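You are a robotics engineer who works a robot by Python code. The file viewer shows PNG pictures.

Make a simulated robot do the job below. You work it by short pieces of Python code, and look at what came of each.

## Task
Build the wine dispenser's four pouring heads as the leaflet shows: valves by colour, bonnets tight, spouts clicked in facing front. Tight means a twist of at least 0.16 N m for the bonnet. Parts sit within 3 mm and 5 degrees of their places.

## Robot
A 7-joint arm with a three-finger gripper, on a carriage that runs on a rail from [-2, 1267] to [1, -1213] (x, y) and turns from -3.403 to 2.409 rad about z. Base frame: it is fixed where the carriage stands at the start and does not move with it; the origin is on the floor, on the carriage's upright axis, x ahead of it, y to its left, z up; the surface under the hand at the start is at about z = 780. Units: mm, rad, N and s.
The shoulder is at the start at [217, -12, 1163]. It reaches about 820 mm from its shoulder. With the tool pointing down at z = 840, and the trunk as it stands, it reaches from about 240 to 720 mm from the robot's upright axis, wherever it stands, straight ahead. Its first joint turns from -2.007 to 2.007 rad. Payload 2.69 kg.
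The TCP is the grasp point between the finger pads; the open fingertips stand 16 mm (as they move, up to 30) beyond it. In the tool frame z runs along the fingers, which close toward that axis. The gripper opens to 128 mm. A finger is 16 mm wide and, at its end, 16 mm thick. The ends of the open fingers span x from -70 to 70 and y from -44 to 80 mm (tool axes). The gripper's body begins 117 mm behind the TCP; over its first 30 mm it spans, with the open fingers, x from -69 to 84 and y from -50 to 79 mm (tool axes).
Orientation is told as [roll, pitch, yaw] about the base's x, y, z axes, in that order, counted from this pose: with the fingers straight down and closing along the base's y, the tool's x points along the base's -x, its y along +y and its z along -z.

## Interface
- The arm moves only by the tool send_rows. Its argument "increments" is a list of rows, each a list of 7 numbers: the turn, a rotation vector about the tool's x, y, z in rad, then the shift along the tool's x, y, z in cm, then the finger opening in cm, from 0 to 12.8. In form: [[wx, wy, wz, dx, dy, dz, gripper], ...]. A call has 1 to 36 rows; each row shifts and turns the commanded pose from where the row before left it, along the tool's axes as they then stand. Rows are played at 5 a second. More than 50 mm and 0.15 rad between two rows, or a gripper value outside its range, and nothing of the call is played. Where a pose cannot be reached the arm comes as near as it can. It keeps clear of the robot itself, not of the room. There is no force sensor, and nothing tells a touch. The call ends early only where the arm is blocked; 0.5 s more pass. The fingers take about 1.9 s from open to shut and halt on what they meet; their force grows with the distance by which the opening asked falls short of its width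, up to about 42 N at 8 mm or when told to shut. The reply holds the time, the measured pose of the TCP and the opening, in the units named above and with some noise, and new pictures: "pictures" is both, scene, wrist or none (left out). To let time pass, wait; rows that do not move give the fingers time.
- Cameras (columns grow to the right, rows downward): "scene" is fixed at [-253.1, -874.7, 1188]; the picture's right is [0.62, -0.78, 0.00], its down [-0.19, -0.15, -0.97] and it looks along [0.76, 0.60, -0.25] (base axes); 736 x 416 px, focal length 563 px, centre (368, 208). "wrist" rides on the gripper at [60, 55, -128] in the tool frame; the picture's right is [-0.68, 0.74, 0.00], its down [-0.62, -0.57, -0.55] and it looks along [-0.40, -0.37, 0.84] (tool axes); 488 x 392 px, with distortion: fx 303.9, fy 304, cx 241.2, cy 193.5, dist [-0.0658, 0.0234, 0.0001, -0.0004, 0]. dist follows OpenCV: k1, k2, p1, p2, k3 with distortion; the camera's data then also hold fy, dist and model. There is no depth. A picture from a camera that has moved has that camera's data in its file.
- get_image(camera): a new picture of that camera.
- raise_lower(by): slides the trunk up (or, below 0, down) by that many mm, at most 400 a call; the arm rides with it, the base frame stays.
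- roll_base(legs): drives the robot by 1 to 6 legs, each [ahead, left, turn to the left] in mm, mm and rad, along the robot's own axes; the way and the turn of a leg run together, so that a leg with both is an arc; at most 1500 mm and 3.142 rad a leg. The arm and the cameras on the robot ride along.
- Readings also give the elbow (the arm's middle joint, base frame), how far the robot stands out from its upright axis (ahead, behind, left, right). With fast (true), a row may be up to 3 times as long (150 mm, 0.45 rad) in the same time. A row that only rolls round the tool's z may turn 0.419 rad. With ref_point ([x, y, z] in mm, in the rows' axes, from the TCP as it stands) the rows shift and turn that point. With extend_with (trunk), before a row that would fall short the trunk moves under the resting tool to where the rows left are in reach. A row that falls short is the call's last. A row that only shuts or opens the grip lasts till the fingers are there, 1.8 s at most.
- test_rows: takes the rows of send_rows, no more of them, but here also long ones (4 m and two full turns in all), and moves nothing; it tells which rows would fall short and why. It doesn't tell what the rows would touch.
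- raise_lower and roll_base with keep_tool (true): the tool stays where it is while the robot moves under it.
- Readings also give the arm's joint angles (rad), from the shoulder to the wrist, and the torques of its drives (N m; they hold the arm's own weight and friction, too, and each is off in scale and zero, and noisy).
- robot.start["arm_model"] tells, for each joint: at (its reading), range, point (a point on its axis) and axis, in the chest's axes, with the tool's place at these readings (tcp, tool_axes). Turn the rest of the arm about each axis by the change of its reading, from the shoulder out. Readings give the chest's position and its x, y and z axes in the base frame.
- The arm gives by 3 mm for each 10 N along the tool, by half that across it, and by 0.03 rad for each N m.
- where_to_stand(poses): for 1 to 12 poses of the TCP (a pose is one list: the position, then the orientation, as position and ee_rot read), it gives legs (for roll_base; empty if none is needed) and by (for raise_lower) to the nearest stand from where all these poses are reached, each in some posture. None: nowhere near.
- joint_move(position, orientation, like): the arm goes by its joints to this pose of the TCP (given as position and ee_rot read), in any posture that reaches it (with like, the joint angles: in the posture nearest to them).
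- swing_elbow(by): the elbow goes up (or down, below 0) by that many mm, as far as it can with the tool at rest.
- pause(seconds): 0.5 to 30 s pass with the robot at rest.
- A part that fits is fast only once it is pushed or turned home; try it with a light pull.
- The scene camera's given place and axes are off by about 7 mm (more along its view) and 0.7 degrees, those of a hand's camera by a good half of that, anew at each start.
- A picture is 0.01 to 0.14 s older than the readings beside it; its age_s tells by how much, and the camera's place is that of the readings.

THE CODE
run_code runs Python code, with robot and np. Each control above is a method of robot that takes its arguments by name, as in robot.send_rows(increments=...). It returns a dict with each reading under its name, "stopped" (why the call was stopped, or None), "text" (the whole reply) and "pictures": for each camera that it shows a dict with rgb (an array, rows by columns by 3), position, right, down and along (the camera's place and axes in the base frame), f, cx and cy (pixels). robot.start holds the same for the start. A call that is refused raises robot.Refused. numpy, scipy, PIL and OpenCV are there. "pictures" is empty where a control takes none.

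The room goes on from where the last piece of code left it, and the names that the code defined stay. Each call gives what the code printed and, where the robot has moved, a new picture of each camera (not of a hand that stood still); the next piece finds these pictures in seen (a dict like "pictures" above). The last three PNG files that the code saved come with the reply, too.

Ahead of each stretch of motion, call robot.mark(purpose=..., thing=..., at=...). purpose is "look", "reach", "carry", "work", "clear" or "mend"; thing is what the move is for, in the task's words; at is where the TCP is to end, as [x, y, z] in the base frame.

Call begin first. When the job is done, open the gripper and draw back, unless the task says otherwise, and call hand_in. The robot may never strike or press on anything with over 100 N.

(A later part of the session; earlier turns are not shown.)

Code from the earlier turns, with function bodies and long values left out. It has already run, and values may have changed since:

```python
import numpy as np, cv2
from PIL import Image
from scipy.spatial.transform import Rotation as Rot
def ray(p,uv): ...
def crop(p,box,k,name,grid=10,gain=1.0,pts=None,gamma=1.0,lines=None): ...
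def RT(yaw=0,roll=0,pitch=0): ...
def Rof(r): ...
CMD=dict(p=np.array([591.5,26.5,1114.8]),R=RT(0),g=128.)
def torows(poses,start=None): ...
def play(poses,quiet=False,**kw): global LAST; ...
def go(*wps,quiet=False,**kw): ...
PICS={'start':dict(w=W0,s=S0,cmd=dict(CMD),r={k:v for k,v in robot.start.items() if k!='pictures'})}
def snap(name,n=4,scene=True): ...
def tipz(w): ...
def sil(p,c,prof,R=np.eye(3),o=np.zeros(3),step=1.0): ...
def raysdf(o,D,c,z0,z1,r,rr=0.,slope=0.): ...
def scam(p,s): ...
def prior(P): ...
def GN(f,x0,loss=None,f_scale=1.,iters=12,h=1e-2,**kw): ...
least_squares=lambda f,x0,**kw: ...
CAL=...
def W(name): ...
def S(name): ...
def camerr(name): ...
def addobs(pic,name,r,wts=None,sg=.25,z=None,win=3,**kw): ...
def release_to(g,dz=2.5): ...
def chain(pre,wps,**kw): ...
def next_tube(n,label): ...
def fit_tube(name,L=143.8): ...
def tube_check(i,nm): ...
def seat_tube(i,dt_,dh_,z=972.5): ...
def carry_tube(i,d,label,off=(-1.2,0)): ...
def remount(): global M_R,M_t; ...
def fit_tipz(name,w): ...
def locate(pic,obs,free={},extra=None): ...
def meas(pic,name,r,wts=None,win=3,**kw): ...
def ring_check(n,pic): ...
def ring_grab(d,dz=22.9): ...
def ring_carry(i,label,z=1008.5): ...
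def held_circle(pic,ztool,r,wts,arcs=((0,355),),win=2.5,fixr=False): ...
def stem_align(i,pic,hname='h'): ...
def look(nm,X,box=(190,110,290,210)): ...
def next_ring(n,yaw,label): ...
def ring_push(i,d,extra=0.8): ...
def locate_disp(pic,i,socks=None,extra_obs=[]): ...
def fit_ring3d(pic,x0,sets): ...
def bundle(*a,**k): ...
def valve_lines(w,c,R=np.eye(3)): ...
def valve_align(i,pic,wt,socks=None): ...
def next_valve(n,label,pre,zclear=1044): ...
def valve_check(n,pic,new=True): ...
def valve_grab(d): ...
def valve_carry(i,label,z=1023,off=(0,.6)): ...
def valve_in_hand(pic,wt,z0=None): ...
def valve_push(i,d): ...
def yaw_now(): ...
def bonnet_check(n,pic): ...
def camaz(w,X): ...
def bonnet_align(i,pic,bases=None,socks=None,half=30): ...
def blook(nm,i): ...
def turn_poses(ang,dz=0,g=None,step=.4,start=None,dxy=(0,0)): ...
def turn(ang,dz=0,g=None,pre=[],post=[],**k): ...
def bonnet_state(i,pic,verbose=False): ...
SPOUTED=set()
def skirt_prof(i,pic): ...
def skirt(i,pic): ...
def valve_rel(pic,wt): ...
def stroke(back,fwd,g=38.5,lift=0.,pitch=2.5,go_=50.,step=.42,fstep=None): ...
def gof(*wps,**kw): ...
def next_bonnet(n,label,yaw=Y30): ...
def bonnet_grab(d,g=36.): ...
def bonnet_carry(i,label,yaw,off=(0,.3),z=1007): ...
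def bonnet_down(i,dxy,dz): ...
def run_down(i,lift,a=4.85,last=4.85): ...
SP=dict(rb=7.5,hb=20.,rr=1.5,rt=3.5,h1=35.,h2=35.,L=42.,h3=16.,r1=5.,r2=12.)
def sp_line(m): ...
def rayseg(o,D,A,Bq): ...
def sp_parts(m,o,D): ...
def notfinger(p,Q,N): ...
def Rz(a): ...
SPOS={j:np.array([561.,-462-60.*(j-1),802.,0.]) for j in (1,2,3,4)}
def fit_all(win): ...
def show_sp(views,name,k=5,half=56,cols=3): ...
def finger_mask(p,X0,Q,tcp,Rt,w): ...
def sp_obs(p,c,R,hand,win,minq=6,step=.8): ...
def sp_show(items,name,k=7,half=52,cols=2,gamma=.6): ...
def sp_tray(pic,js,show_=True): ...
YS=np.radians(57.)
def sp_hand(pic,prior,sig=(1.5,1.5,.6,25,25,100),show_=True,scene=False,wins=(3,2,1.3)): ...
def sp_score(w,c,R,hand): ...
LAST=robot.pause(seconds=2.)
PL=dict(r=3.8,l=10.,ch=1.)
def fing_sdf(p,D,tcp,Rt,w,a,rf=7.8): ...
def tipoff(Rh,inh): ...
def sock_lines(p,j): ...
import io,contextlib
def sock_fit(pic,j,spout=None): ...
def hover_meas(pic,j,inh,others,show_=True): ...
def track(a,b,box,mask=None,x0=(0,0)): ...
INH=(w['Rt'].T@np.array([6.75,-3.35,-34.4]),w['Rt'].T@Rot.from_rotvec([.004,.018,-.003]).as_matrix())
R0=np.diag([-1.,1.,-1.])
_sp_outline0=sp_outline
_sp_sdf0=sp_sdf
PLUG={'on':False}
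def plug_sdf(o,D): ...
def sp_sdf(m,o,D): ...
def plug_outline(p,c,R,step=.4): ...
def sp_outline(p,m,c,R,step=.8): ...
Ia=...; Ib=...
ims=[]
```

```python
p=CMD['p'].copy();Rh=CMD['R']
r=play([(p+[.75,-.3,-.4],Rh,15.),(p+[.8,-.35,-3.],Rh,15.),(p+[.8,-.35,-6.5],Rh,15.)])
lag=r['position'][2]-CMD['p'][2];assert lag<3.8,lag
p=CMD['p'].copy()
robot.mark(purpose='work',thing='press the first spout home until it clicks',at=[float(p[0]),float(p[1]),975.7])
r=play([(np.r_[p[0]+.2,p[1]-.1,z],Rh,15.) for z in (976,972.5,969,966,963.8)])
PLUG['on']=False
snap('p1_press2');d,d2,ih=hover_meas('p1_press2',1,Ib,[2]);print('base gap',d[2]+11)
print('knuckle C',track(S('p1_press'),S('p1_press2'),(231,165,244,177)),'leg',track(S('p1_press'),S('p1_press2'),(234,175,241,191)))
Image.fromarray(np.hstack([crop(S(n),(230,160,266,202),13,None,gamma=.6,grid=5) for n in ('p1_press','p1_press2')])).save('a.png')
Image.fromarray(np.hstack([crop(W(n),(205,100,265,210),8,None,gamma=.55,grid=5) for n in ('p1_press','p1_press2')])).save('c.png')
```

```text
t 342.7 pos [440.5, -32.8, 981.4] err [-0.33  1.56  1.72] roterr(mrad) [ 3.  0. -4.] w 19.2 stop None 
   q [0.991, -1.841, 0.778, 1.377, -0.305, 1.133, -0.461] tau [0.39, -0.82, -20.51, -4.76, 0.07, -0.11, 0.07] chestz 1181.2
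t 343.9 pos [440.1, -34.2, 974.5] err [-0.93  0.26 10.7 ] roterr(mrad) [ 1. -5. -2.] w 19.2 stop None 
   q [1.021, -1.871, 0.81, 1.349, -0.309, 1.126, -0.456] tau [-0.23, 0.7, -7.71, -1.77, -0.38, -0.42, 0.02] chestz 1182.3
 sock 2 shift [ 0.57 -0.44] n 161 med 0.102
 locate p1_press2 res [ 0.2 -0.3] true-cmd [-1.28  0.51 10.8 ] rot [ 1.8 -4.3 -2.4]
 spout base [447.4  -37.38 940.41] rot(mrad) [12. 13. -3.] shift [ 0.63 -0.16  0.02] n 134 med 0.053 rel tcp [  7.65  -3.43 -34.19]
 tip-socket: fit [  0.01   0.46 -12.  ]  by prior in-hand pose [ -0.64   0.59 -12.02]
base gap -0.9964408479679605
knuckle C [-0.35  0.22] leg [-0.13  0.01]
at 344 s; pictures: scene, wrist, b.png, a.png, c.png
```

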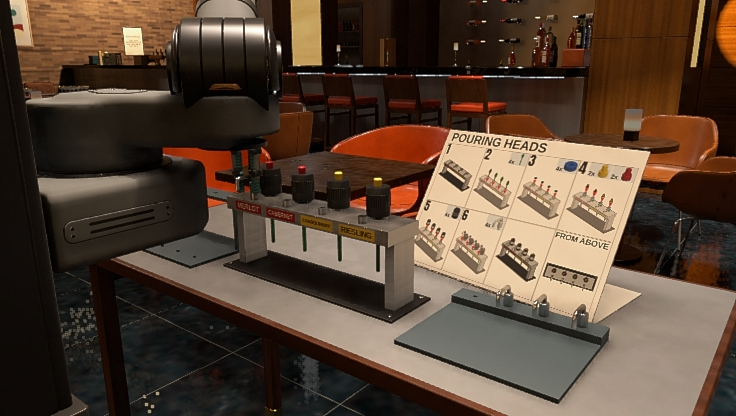

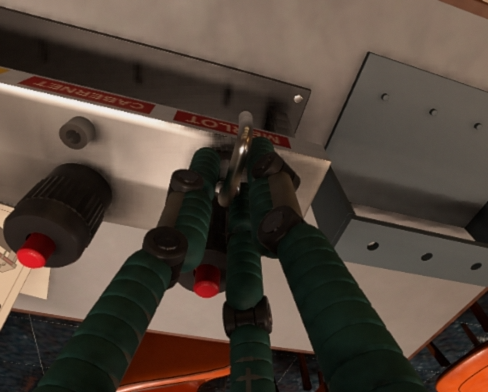

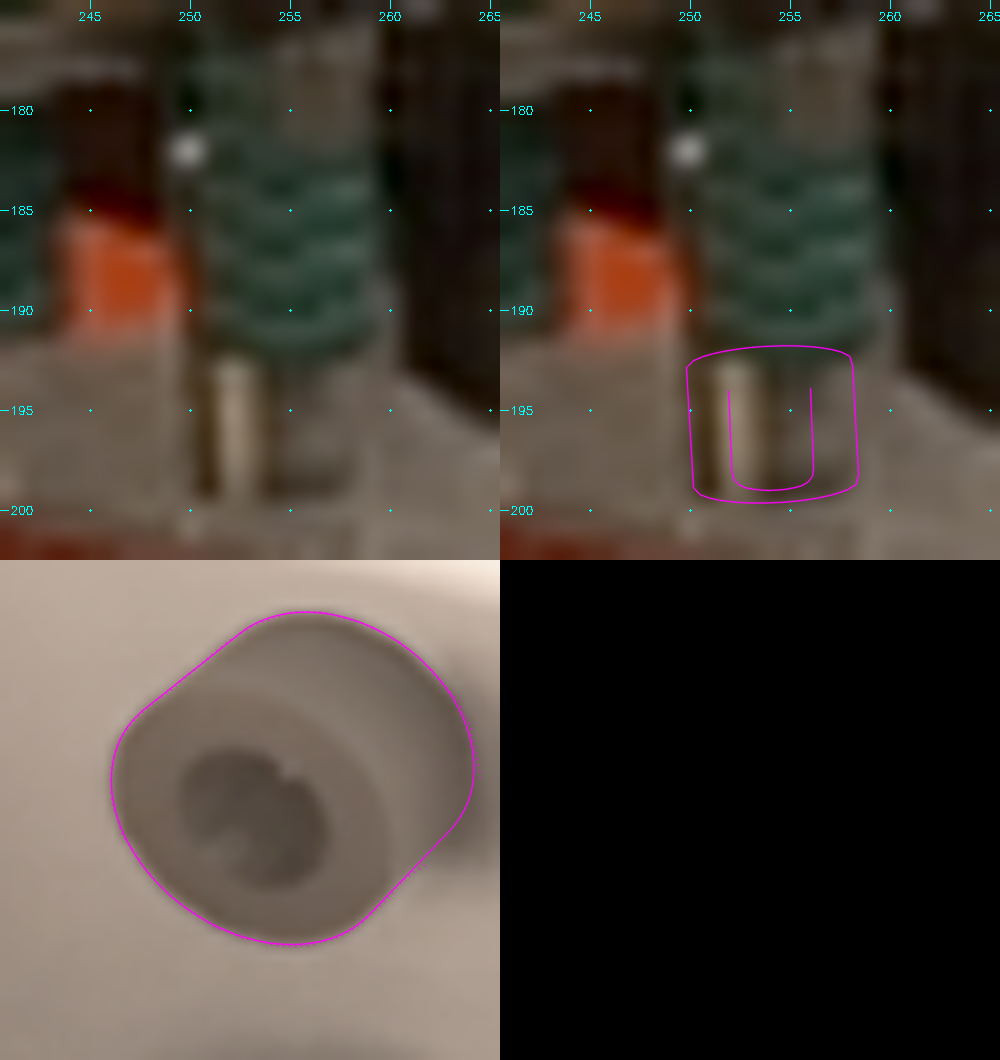

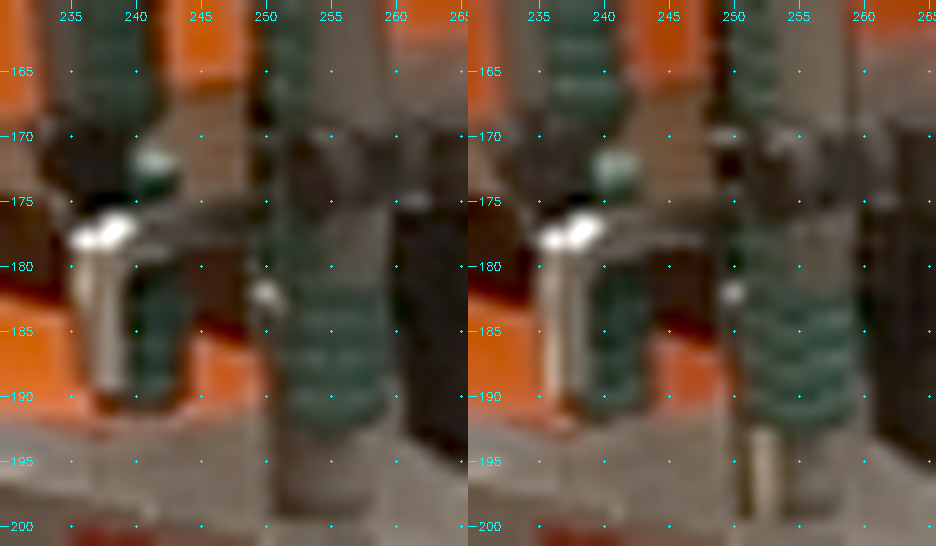

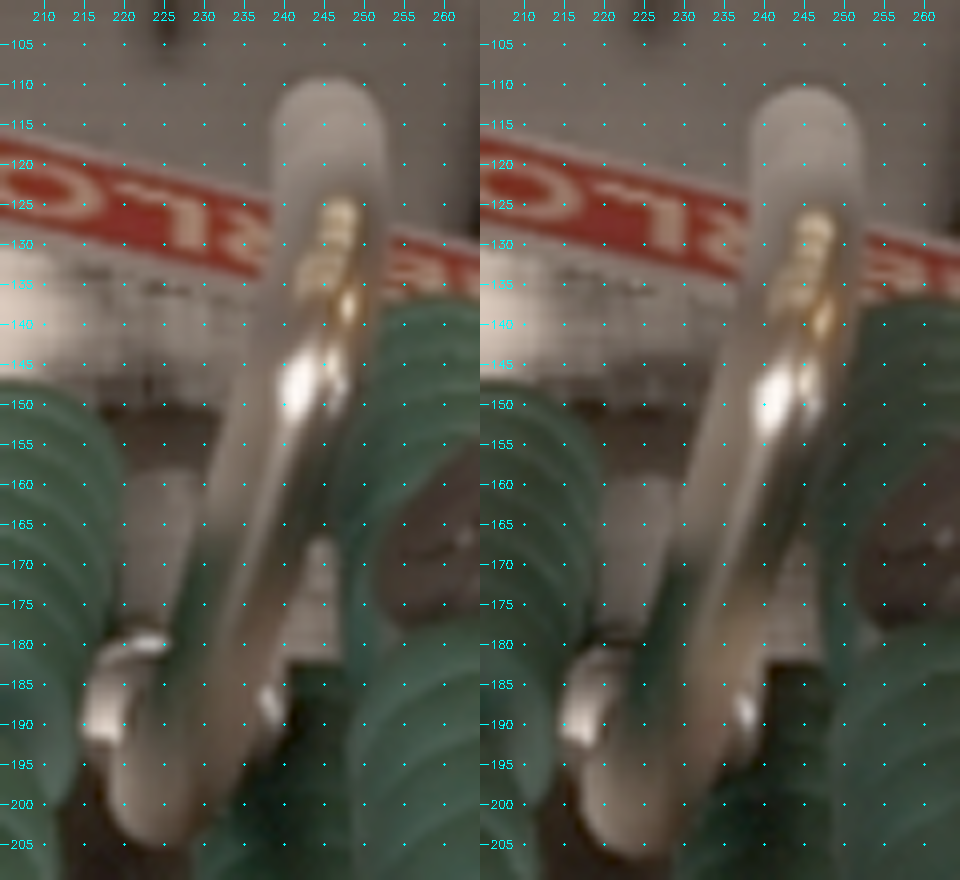

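```python
p=CMD['p'].copy()
robot.mark(purpose='work',thing='check the first spout with a light pull',at=[float(p[0]),float(p[1]),975.5])
r=play([(np.r_[p[:2],z],Rh,15.) for z in (968.,972.,974.3,975.2)])
snap('p1_pull2');d,d2,ih2=hover_meas('p1_pull2',1,ih,[2],show_=False);print('base gap',d[2]+11)
print('knuckle C',track(S('p1_press2'),S('p1_pull2'),(231,165,244,177)),'leg',track(S('p1_press2'),S('p1_pull2'),(234,175,241,191)))
Image.fromarray(np.hstack([crop(S(n),(230,160,266,202),13,None,gamma=.6,grid=5) for n in ('p1_press2','p1_pull2')])).save('a.png')
Image.fromarray(np.hstack([crop(W(n),(205,100,265,210),8,None,gamma=.55,grid=5) for n in ('p1_press2','p1_pull2')])).save('c.png')
```

```text
t 344.8 pos [440.2, -33.9, 974.1] err [-0.83  0.56 -1.1 ] roterr(mrad) [ 1.  2. -2.] w 19.2 stop None 
   q [1.019, -1.869, 0.803, 1.356, -0.309, 1.129, -0.459] tau [0.67, 0.9, -23.16, -5.22, -0.72, -0.03, 0.07] chestz 1181.1
 sock 2 shift [ 0.15 -0.73] n 163 med 0.099
 locate p1_pull2 res [ 0.4 -0. ] true-cmd [-0.98  0.68 -1.17] rot [ 0.2  1.5 -1.7]
 spout base [447.89 -37.21 939.82] rot(mrad) [12. 21. -2.] shift [0.41 0.01 0.02] n 143 med 0.067 rel tcp [  7.85  -3.43 -34.21]
 tip-socket: fit [  0.42   0.63 -12.59]  by prior in-hand pose [  0.05   0.57 -12.61]
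base gap -1.5867451976143911
knuckle C [-0.11  0.13] leg [0.01 0.05]
at 345 s; pictures: scene, wrist, a.png, c.png
```

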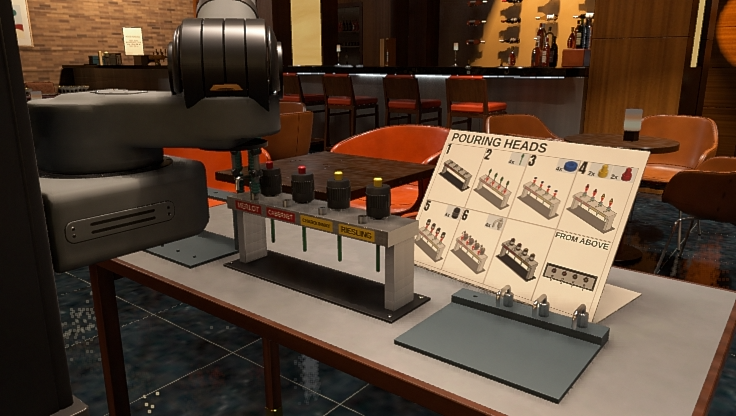

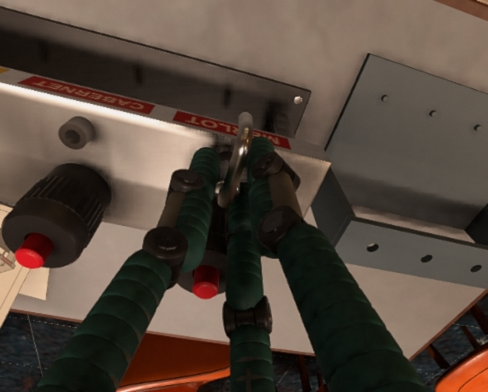

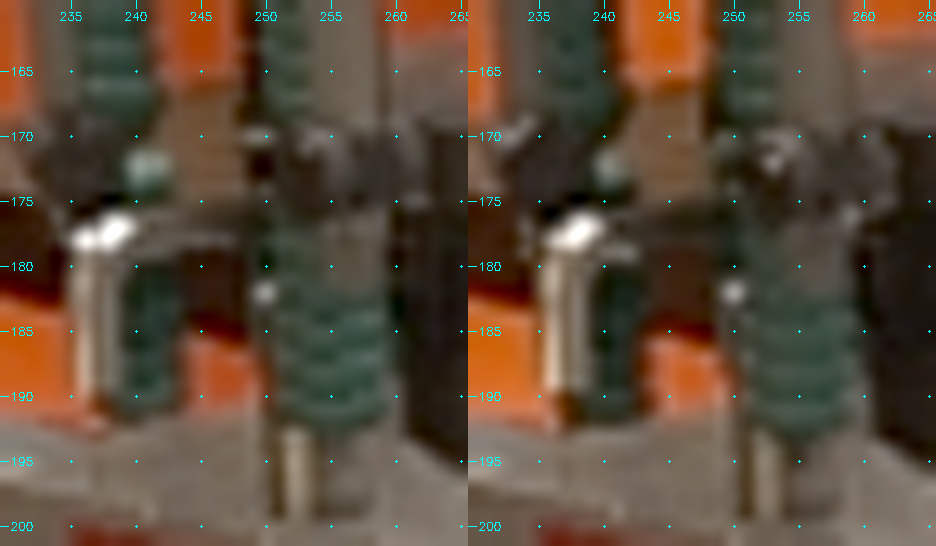

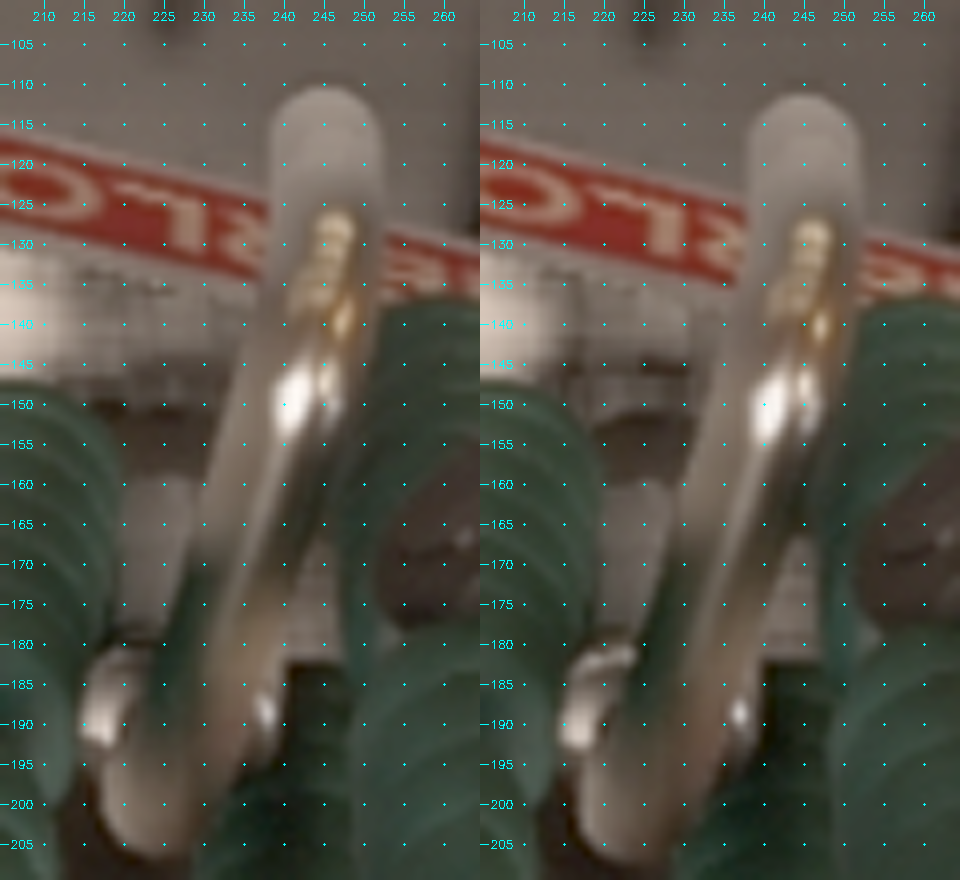

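```python
SPOUTED.add(1)
HB=np.array([-8.0,5.2,0])
def next_spout(j,zrel,err=(-.7,.4,2.)):
    p=CMD['p'].copy();Rh=CMD['R'];g=SPOS[j][:3]+HB+[0,0,33.4]-np.array(err)
    q=np.array([p[0]-1.,p[1]+.7,zrel])
    pre=[(np.r_[(p[:2]+q[:2])/2,zrel],Rh,27.),(q,Rh,27.),(q+[0,0,1.],Rh,27.)]
    wps=[dict(p=[q[0],q[1],1036],v=130,r=14),dict(p=[442,min(-335,q[1]-45),1038],R=RT(YS),g=32,v=240,r=40),
         dict(p=[(442+g[0])/2+10,(-335+g[1])/2-25,1012],r=50,v=240),dict(p=[g[0],g[1],930],r=40),dict(p=[g[0],g[1],874],r=8,v=160),dict(p=g,v=50)]
    ps=chain(pre,wps);t=robot.test_rows(increments=torows(ps))['text'];print(len(ps),t);assert t.startswith('every row')
    return ps,g
ps,g=next_spout(2,973.);print(np.array([p for p,_,_ in ps]).round(1))
```

```text
25 every row is in reach
[[ 440.5  -34.1  973. ]
 [ 440.   -33.8  973. ]
 [ 440.   -33.8  974. ]
 [ 440.   -33.8  985.6]
 [ 440.   -33.8 1010.3]
 [ 440.1  -39.1 1034. ]
 [ 440.3  -72.1 1036.3]
 [ 440.6 -118.4 1036.6]
 [ 440.9 -165.4 1036.9]
 [ 441.2 -212.5 1037.2]
 [ 441.5 -259.5 1037.5]
 [ 442.2 -306.5 1037.6]
 [ 452.9 -351.9 1033.6]
 [ 474.6 -392.7 1025.1]
 [ 497.2 -432.3 1013.7]
 [ 516.1 -462.9  994.2]
 [ 532.2 -486.9  967.8]
 [ 547.1 -508.5  939.2]
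 [ 553.  -517.1  909.3]
 [ 553.2 -517.4  882.3]
 [ 553.2 -517.4  869.9]
 [ 553.2 -517.4  860.1]
 [ 553.2 -517.4  850.3]
 [ 553.2 -517.4  840.5]
 [ 553.2 -517.4  832.5]]
at 345 s; pictures: scene, wrist
```

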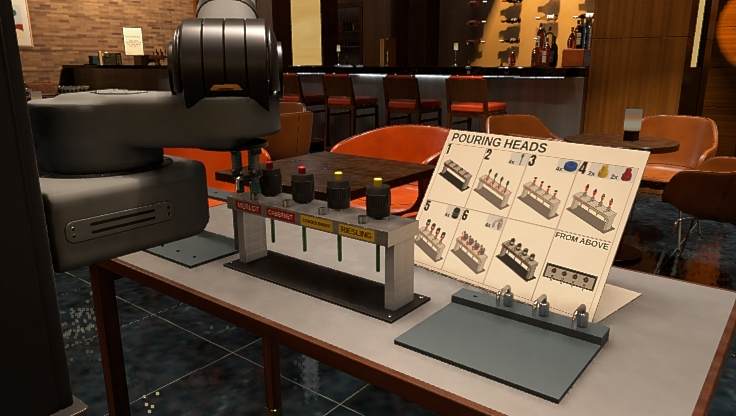

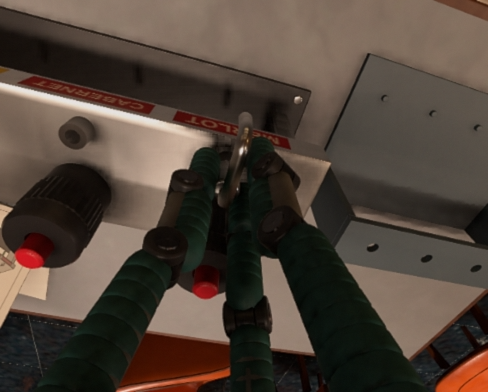

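```python
def let_go(j,zrel):
    p=CMD['p'].copy();Rh=CMD['R'];q=np.array([p[0]-1.,p[1]+.7,zrel])
    robot.mark(purpose='clear',thing=['first','second','third','fourth'][j-1]+' spout',at=[float(q[0]),float(q[1]),1032.])
    pre=[(np.r_[(p[:2]*2+q[:2])/3,zrel],Rh,27.),(q,Rh,27.),(q+[0,0,1.],Rh,27.)]
    r=play(chain(pre,[dict(p=[q[0],q[1],1032],v=130)]))
    nm='p%d_free'%j;snap(nm);return nm
def sp_check(pic,j,others,show_=True):
    CAL['noise'].pop(pic,None);PLUG['on']=False
    with contextlib.redirect_stdout(io.StringIO()):
        locate(pic,[]);fs={k:sock_fit(pic,k) for k in others}
        locate(pic,[('sock%d'%k,f['uv'],.25) for k,f in fs.items() if f])
    w=W(pic);X=CAL['pts']['sock%d'%j]
    return sp_hand(pic,(w['Rt'].T@(X-w['tcp']),w['Rt'].T),sig=(1,1,1,30,30,100),wins=(3,2,1.2),show_=show_)
nm=let_go(1,973.);c,R,_=sp_check(nm,1,[2,3]);print(c-CAL['pts']['sock1'])
```

```text
t 346.7 pos [440.1, -33.0, 1034.1] err [0.07 0.76 2.1 ] roterr(mrad) [ 3.  0. -2.] w 27.1 stop None 
   q [0.942, -1.799, 0.675, 1.344, -0.363, 1.299, -0.508] tau [-0.57, -0.21, -18.59, -5.15, -0.07, 0.02, 0.1] chestz 1181.4
 spout base [442.85 -38.36 941.9 ] rot(mrad) [-70. 114.  79.] shift [-3.07  0.25  0.38] n 132 med 0.256 rel tcp [  3.02  -4.71 -92.05]
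[-4.39 -0.64  0.49]
at 347 s; pictures: scene, wrist, b.png
```

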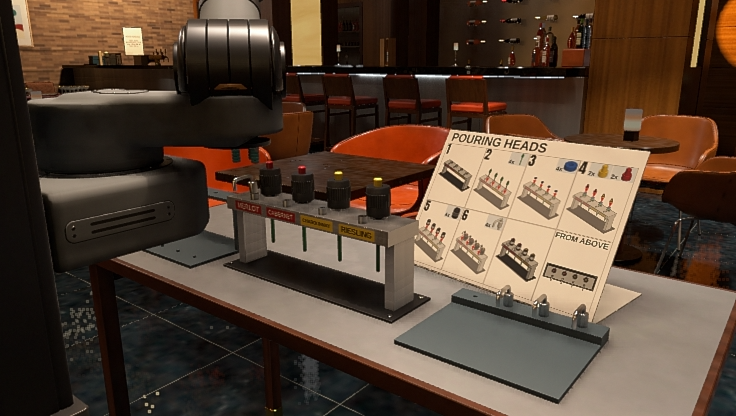

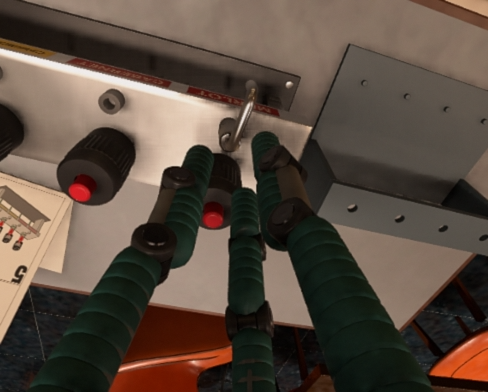

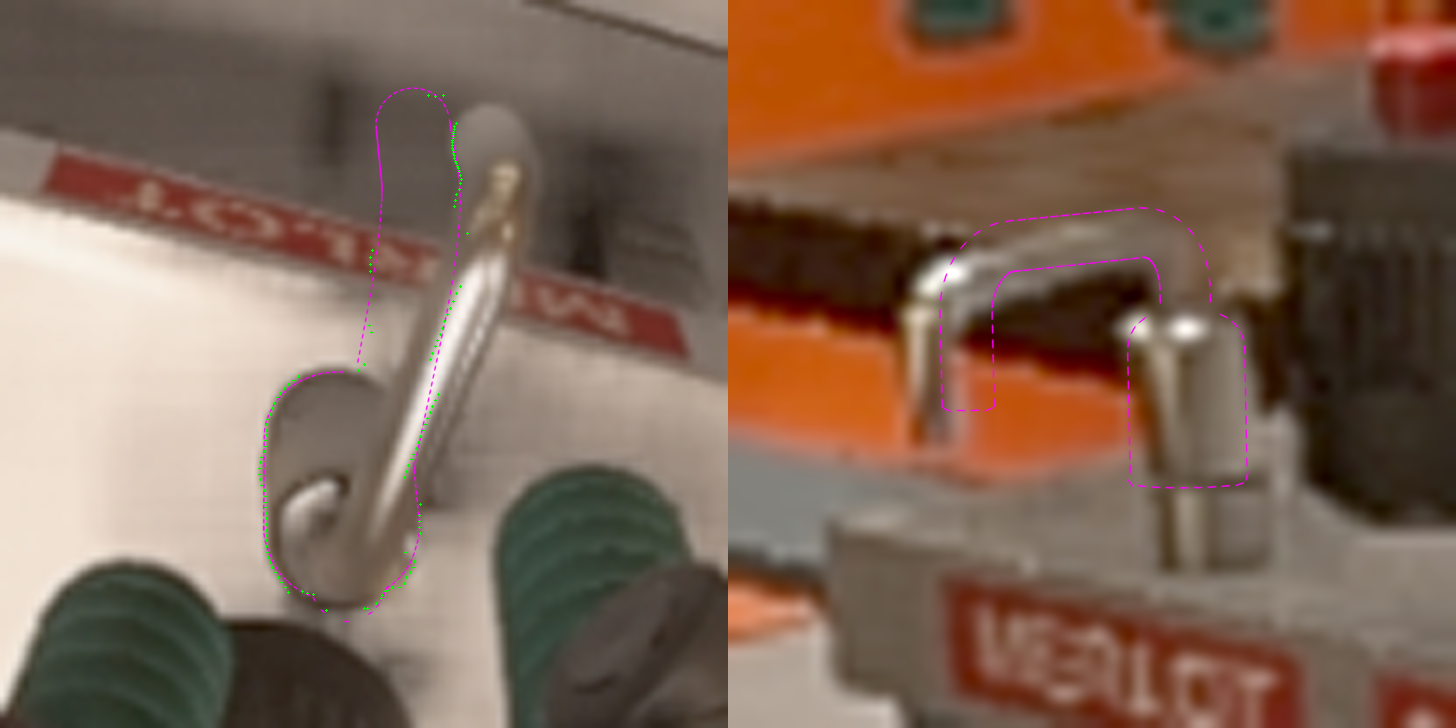

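```python
def sp_seated(pic,j,others,show_=True):
    CAL['noise'].pop(pic,None);PLUG['on']=False
    with contextlib.redirect_stdout(io.StringIO()):
        locate(pic,[]);fs={k:sock_fit(pic,k) for k in others}
        locate(pic,[('sock%d'%k,f['uv'],.25) for k,f in fs.items() if f])
    w=W(pic);s=S(pic);X=CAL['pts']['sock%d'%j];hand=(w['tcp'],w['Rt'],PICS[pic]['r']['gripper_width'])
    best=max((sp_score(w,X,Rot.from_rotvec([a,b,y]).as_matrix(),hand),a,b,y) for a in (-.04,0,.04) for b in (-.04,0,.04) for y in np.arange(-.2,.21,.04))
    x=np.r_[0,0,0,np.array(best[1:])*40]
    un=lambda x:(X+x[:3],Rot.from_rotvec(x[3:]/40).as_matrix())
    for win in (2,1.5,1.2):
        c,R=un(x);E=sp_obs(w,c,R,hand,win);D=ray(w,E)
        o=R.T@(w['position']-c);k=raysdf(o,D@R,[0,0,0],-12,2,7.9,.3)>1.;E=E[k];D=D[k]
        def f(y):
            c,R=un(y);return np.r_[sp_sdf(SP,R.T@(w['position']-c),D@R),y[:3]/[.4,.4,.3]*.5,y[3:]/[2,2,8]*.5]
        ob=GN(f,x,loss='s',f_scale=.15,iters=5,h=.03);x=ob.x
    c,R=un(x);print(' spout',j,'offset',x[:3],'rot deg',np.degrees(x[3:]/40).round(1),'n',len(E),'med %.3f'%np.median(np.abs(ob.fun)),'start',np.round(best,2))
    if show_: sp_show([(w,c,R,E),(s,c,R,[]),(w,X,np.eye(3),[]),(s,X,np.eye(3),[])],'b.png',k=8,half=40)
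sp_seated('p1_free',1,[2])
print('leg',track(S('p1_pull2'),S('p1_free'),(233,175,239,191)))
```

```text
spout 1 offset [0.05 0.28 1.22] rot deg [-1.8 -6.6 -6.4] n 165 med 0.159 start [13.56 -0.04 -0.04 -0.12]
leg [-2.97  0.85]
at 347 s; pictures: b.png
```

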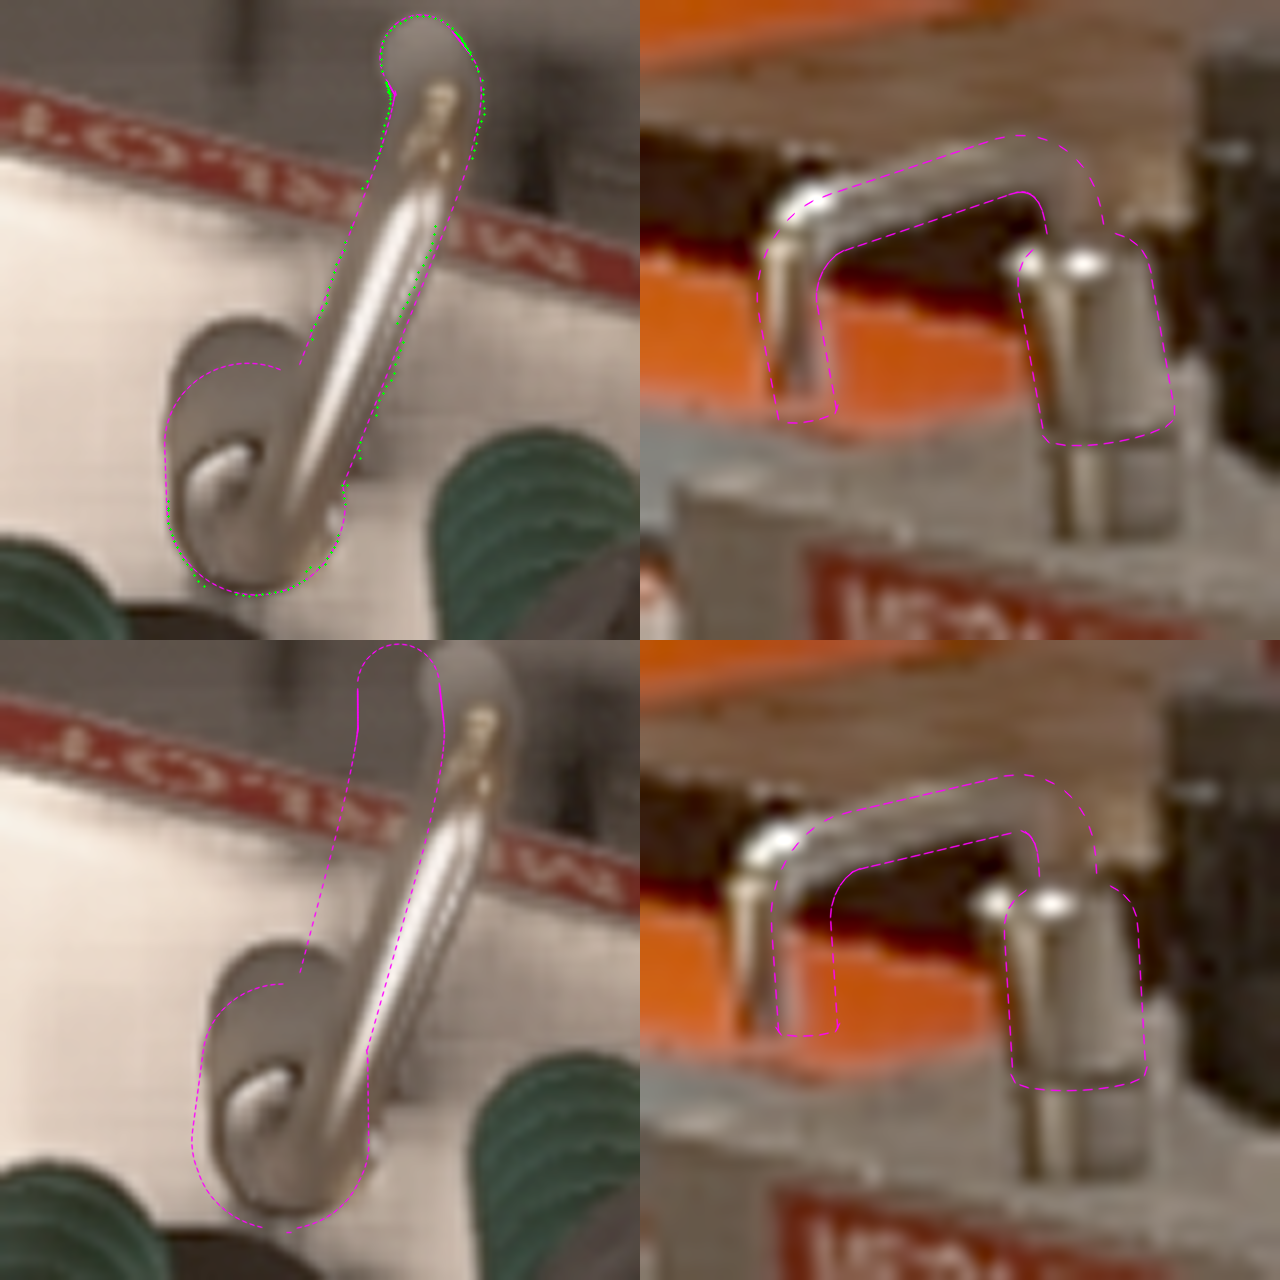

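```python
am=robot.start['arm_model'];print(am if len(str(am))<1500 else str(am)[:1500])
```

```text
{'at': [0.07505, -0.17715, 0.39985, 1.4865, -0.43232, 1.49051, -0.33039], 'range': [[-1.95477, 1.95477], [-2.35619, 2.35619], [-0.31416, 2.70526], [0.03491, 2.56563], [-2.86234, 2.86234], [-2.86234, 2.86234], [-3.00197, 3.00197]], 'point': [[60.0, 0.0, -100.0], [216.6, -11.8, -20.0], [216.6, -11.8, 0.0], [360.0, 2.9, 250.9], [441.3, 11.2, 261.1], [591.2, 26.6, 211.9], [591.2, 26.6, 141.9]], 'axis': [[0.0, 0.0, -1.0], [0.0, 0.0, -1.0], [-0.1018, 0.9948, 0.0], [-0.1018, 0.9948, 0.0], [0.9457, 0.0968, -0.3104], [0.2809, 0.8191, -0.5002], [0.0, 0.0, -1.0]], 'slides': [False, False, False, False, False, False, False], 'tcp': [591.2, 26.6, -68.1], 'tool_axes': [[-1.0, 0.0, 0.0], [0.0, 1.0, 0.0], [0.0, 0.0, -1.0]]}
at 347 s; pictures: none, as the robot has not moved
```

```python
def jac(q):
    Pn=np.array(am['point'],float);Ax=np.array(am['axis'],float);Ax/=np.linalg.norm(Ax,axis=1)[:,None];T=np.array(am['tcp'],float)
    for i in range(7):
        Rq=Rot.from_rotvec(Ax[i]*(q[i]-am['at'][i])).as_matrix()
        Pn[i+1:]=(Pn[i+1:]-Pn[i])@Rq.T+Pn[i];Ax[i+1:]=Ax[i+1:]@Rq.T;T=Rq@(T-Pn[i])+Pn[i]
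    return Pn,Ax,T
def force(r,tau0,pt=np.array([6.7,-3.6,-34.])):
    Pn,Ax,T=jac(r['joint angles']);J=np.cross(Ax,(T+pt-Pn))/1000;dt=np.array(r['joint torques'])-tau0
    sg=np.array([.45,.5,.6,.25,.1,.1,.04]);A=np.c_[J,Ax]/sg[:,None];A=np.vstack([A,np.c_[np.zeros((3,3)),np.eye(3)/.08]])
    x=np.linalg.lstsq(A,np.r_[dt/sg,0,0,0],rcond=None)[0];return x
free=[PICS[n]['r']['joint torques'] for n in ('p1_hover','p1_low','p1_in','p1_pull','p1_low2')];tau0=np.mean(free,0);print(tau0,np.std(free,0))
for n in ('p1_hover','p1_low','p1_in','p1_press','p1_pull','p1_low2','p1_press2','p1_pull2'):
    print(n,'force by hand on part',force(PICS[n]['r'],tau0).round(2))
Image.fromarray(np.hstack([crop(S(n),(228,168,262,202),14,None,gamma=.6,grid=5) for n in ('p1_pull2','p1_free')]+[crop(S('scn'),(228,168,262,202),14,None,gamma=.6,grid=5)])).save('a.png')
```

```text
[  0.08  -0.62 -20.1   -4.72   0.15  -0.05   0.05] [0.38 0.38 0.28 0.17 0.07 0.07 0.01]
p1_hover force by hand on part [-0.06  0.19 -0.05  0.   -0.01 -0.01]
p1_low force by hand on part [-0.13  0.09 -0.17  0.01 -0.    0.01]
p1_in force by hand on part [-0.04  0.12  0.28  0.01  0.    0.  ]
p1_press force by hand on part [  2.06   1.01 -13.52  -0.04  -0.    -0.07]
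p1_pull force by hand on part [-0.02 -0.4   0.93 -0.03  0.01  0.01]
p1_low2 force by hand on part [ 0.27  0.01 -0.99  0.01  0.   -0.01]
p1_press2 force by hand on part [  3.2    0.43 -22.31  -0.05   0.03   0.01]
p1_pull2 force by hand on part [ 1.37 -2.95  5.92 -0.02 -0.02  0.01]
at 347 s; pictures: a.png
```

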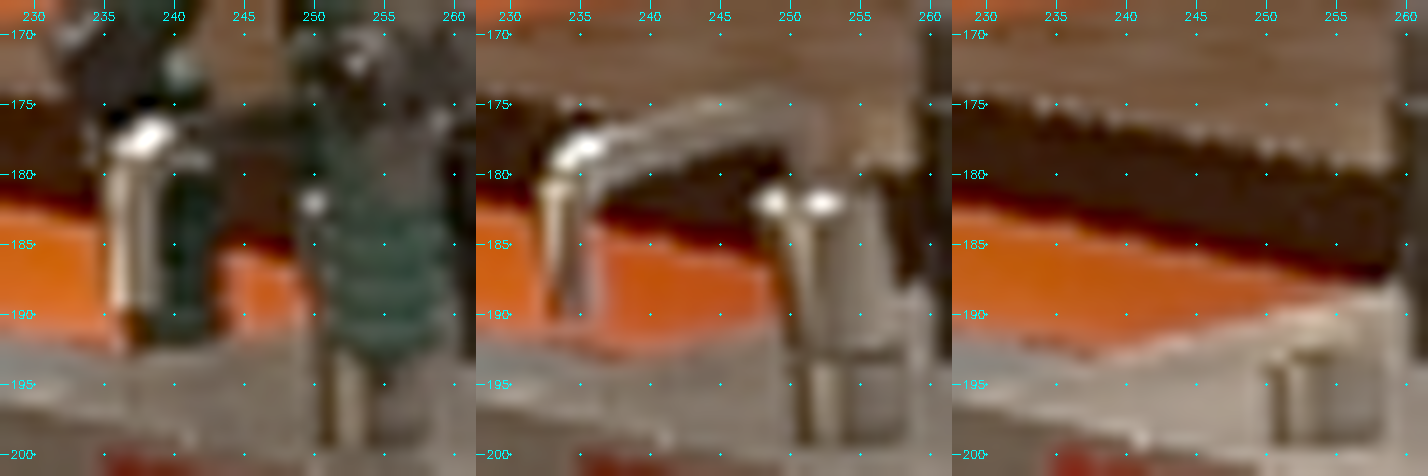

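```python
def sp_joint(pic,c0,Rs0,sig=(.7,.7,1.5,60,60,60),wins=(2,1.5,1.2),show_=True,cutbase=True,scene_w=.6):
    w=W(pic);s=S(pic);hand=(w['tcp'],w['Rt'],PICS[pic]['r']['gripper_width']);x=np.zeros(8)
    un=lambda x:(c0+x[:3],Rot.from_rotvec(x[3:6]/40).as_matrix()@Rs0)
    sg=np.r_[np.array(sig,float)*[1,1,1,.04,.04,.04],.4,.4];sr=np.array(s['right']);sd=np.array(s['down'])
    for win in wins:
        c,R=un(x);E=sp_obs(w,c,R,hand,win);D=ray(w,E)
        if cutbase:
            k=raysdf(R.T@(w['position']-c),D@R,[0,0,0],-12,2,7.9,.3)>1.;E=E[k];D=D[k]
        cs=c+x[6]*sr+x[7]*sd;E2=sp_obs(s,cs,R,hand,min(win,1.2),minq=14,step=.6);D2=ray(s,E2)
        def f(y):
            c,R=un(y);cs=c+y[6]*sr+y[7]*sd
            return np.r_[sp_sdf(SP,R.T@(w['position']-c),D@R),sp_sdf(SP,R.T@(s['position']-cs),D2@R)*scene_w,y/sg*.5]
        ob=GN(f,x,loss='s',f_scale=.15,iters=5,h=.03);x=ob.x
    c,R=un(x);print(' base',c,'rot deg',np.degrees(Rot.from_matrix(R).as_rotvec()).round(1),'scene off',x[6:],'n',len(E),len(E2),'med %.3f'%np.median(np.abs(ob.fun)))
    if show_: sp_show([(w,c,R,E),(s,c+x[6]*sr+x[7]*sd,R,E2)],'b.png',k=8,half=44)
    return c,R
X=CAL['pts']['sock1']
cL,RL=sp_joint('p1_free',X+[0,.2,1.5],Rot.from_rotvec(np.radians([-1.8,-6,-6.4])).as_matrix());print(cL-X)
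```

```text
base [446.69 -37.36 943.09] rot deg [-1.5 -5.2 -6.3] scene off [ 0.07 -0.01] n 172 150 med 0.179
[-0.56  0.35  1.68]
at 347 s; pictures: b.png
```

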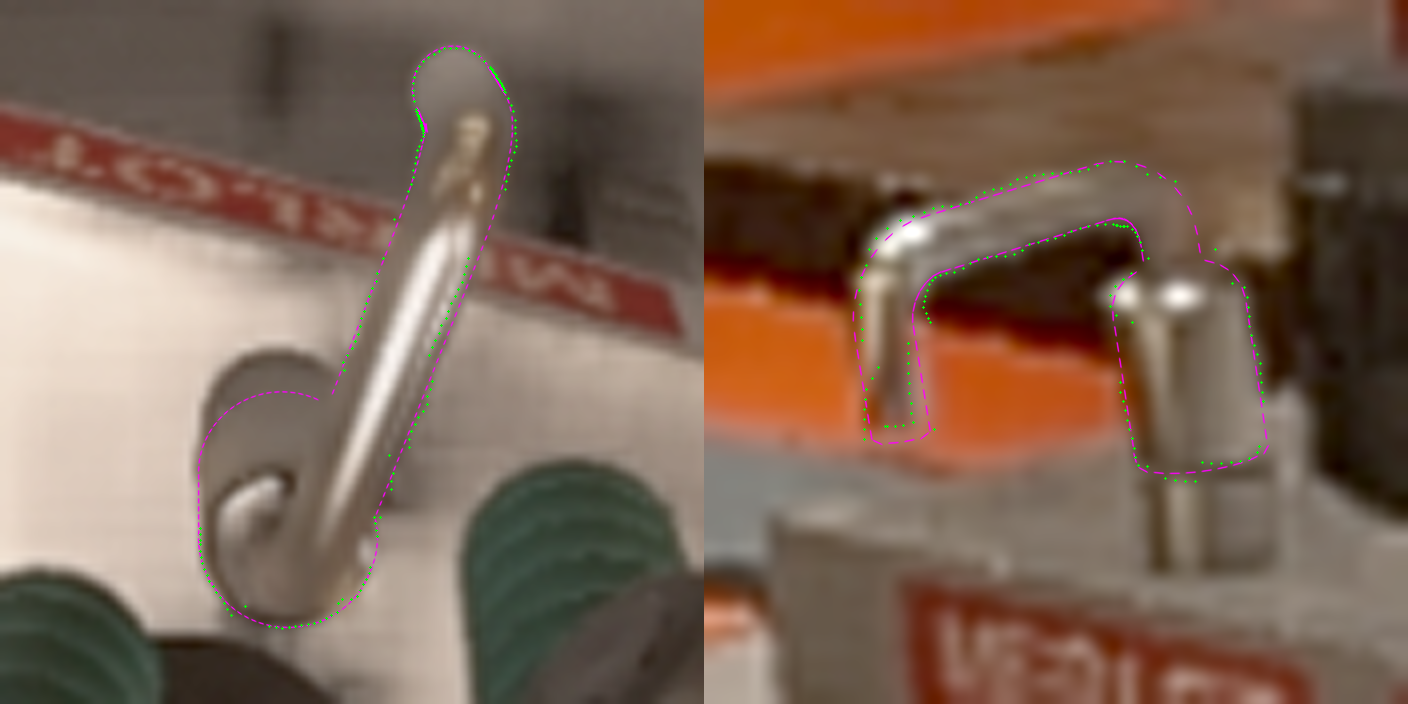

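```python
Rh=RL@RT(YS+np.radians(1.));T=cL+RL@(Rz(np.radians(1.))@HB+[0,0,33.]);err=np.array([-.1,.4,2.]);ax=RL@[0,0,1.]
print(T,ax)
def clearance(T,Rh,w,c,R,j):
    out=[];C=sp_line(SP)@R.T+c;sb=np.r_[0,np.cumsum(np.linalg.norm(np.diff(C,axis=0),axis=1))];t=np.arange(0,sb[-1],1.);C=np.c_[[np.interp(t,sb,C[:,k]) for k in range(3)]].T
    Bd=np.array([c+R@[0,0,z] for z in range(0,20)]);bx=CAL['pts']['seat%d'%j]
    for a in (210,330,90):
        u=np.array([np.cos(np.radians(a)),np.sin(np.radians(a)),0])*(w/2+8.1);F=np.array([T+Rh@(u+[0,0,float(tipz(w))-z]) for z in range(2,45)])
        dm=lambda Pq:np.linalg.norm(F[:,None]-Pq[None],axis=2).min()
        k=F[:,2]<987
        out.append((dm(Bd)-15.8,dm(C)-11.3,(np.hypot(*(F[k,:2]-bx[:2]).T).min()-29.5) if k.any() else 99))
    return np.round(out,1)
print(clearance(T,Rh,29.,cL,RL,1))
robot.mark(purpose='mend',thing='grip the leaning first spout again',at=[float(v) for v in T])
r=go(dict(p=T-err+ax*42,R=Rh,g=29.,v=60,r=4),dict(p=T-err,v=45))
snap('p1_re');
with contextlib.redirect_stdout(io.StringIO()):
    locate('p1_re',[]);f=sock_fit('p1_re',2);locate('p1_re',[('sock2',f['uv'],.25)])
cL2,RL2=sp_joint('p1_re',cL,RL,sig=(1.,1.,.6,30,30,30),wins=(3,2,1.2),scene_w=.2);w=W('p1_re')
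print('true tcp',w['tcp'],'needed',cL2+RL2@(Rz(np.radians(1.))@HB+[0,0,33.])-w['tcp']);print(clearance(w['tcp'],w['Rt'],29.,cL2,RL2,1))
```

```text
[436.29 -30.42 975.09] [-0.09  0.03  1.  ]
[[ 3.9  8.4  4.4]
 [ 3.9  6.2 27.5]
 [16.3  5.7 42.5]]
t 348.3 pos [436.8, -30.6, 975.4] err [0.41 0.22 2.31] roterr(mrad) [ 4. -1. -1.] w 29.2 stop None 
   q [1.049, -1.958, 0.808, 1.36, -0.408, 1.105, -0.232] tau [0.3, -0.02, -20.44, -4.79, -0.08, -0.19, 0.01] chestz 1183.0
 base [445.77 -37.51 942.39] rot deg [-1.5 -2.4 -6.6] scene off [0.   0.56] n 175 34 med 0.075
true tcp [436.9  -31.13 975.14] needed [ 0.11  0.49 -0.25]
[[ 4.   8.2  3.6]
 [ 3.6  6.7 27.1]
 [15.   5.2 41.8]]
at 348 s; pictures: scene, wrist, b.png
```

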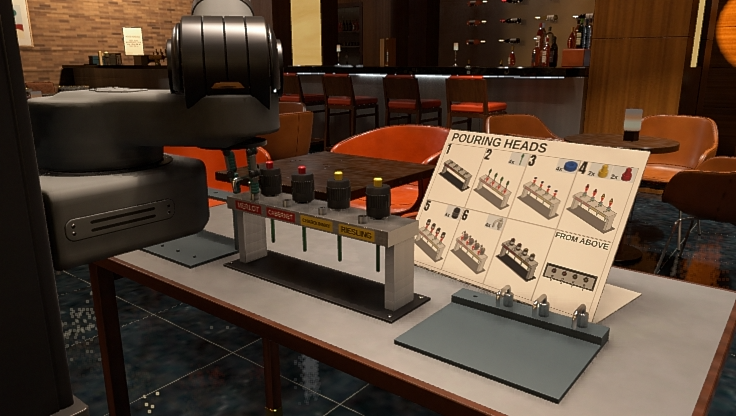

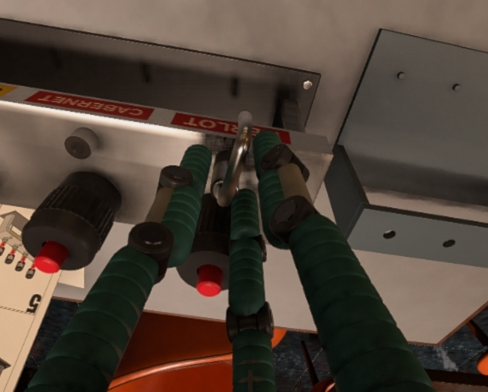

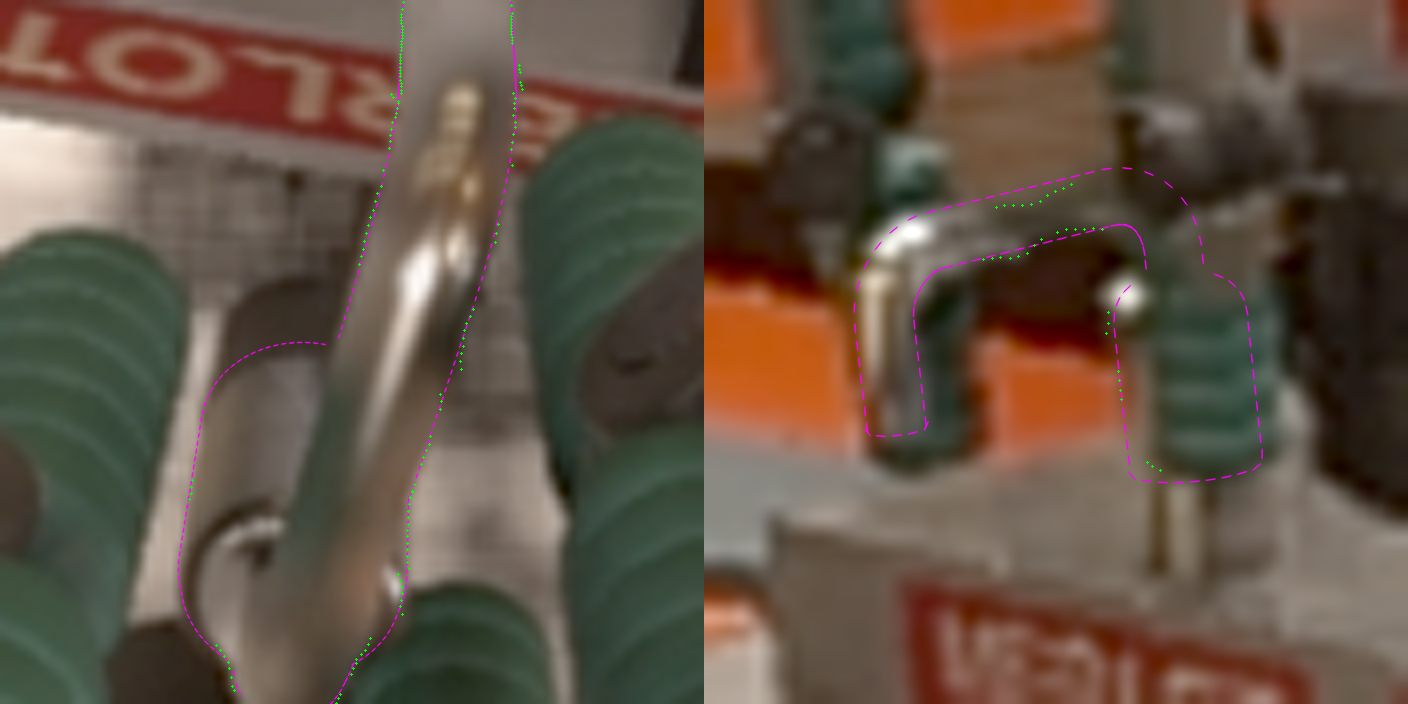

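```python
cL2,RL2=sp_joint('p1_re',cL,RL,sig=(1.,1.,.6,30,30,30),wins=(2,1.5,1.2),scene_w=.1,cutbase=False,show_=False);w=W('p1_re')
need=cL2+RL2@(Rz(np.radians(1.))@HB+[0,0,33.])-w['tcp'];pin=cL2+RL2@[0,0,12]-(w['tcp']+w['Rt']@[0,0,21.]);print('needed',need,'body centre rel hand axis',pin,'wanted',-(RL@Rz(np.radians(1.))@HB))
tgt=CMD['p']+np.r_[(pin+RL@Rz(np.radians(1.))@HB)[:2]*.8,0];print(tgt-CMD['p'])
r=play([(tgt,CMD['R'],23.),(tgt,CMD['R'],14.)])
snap('p1_regrip')
with contextlib.redirect_stdout(io.StringIO()):
    locate('p1_regrip',[]);f=sock_fit('p1_regrip',2);locate('p1_regrip',[('sock2',f['uv'],.25)])
w=W('p1_regrip');hand=(w['tcp'],w['Rt'],19.2)
best=max((sp_score(w,cL2+[dx,dy,0],Rz(ya)@RL2,hand),dx,dy,ya) for dx in (-1.5,-.7,0,.7) for dy in (-.7,0,.7,1.4) for ya in (-.05,0,.05));print(best)
cL3,RL3=sp_joint('p1_regrip',cL2+[best[1],best[2],0],Rz(best[3])@RL2,sig=(1.,1.,.4,30,30,30),wins=(2,1.5,1.2),scene_w=.1,cutbase=False)
print('in hand (spout axes)',RL3.T@(cL3-w['tcp']),np.degrees(Rot.from_matrix(RL3.T@w['Rt']@RT(YS).T).as_rotvec()))
```

```text
base [446.65 -37.48 943.16] rot deg [-1.4 -4.7 -6.5] scene off [0.01 0.08] n 218 35 med 0.061
needed [-0.35  0.55  0.11] body centre rel hand axis [ 6.91 -5.41  0.88] wanted [ 7.45 -5.9   0.85]
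[-0.43  0.39  0.  ]
t 353.9 pos [436.9, -30.6, 975.7] err [ 0.94 -0.17  2.61] roterr(mrad) [ 4. -1. -0.] w 19.2 stop None 
   q [1.049, -1.958, 0.806, 1.361, -0.408, 1.103, -0.232] tau [-0.24, -0.42, -19.93, -4.75, -0.18, -0.13, 0.06] chestz 1183.0
(np.float64(14.664268899799557), 0, 0.7, 0)
 base [446.57 -36.91 943.16] rot deg [-2.1 -4.2 -6.6] scene off [0.05 0.01] n 131 26 med 0.040
in hand (spout axes) [  7.85  -3.81 -32.85] [ 0.82 -0.99  1.23]
at 354 s; pictures: scene, wrist, b.png
```

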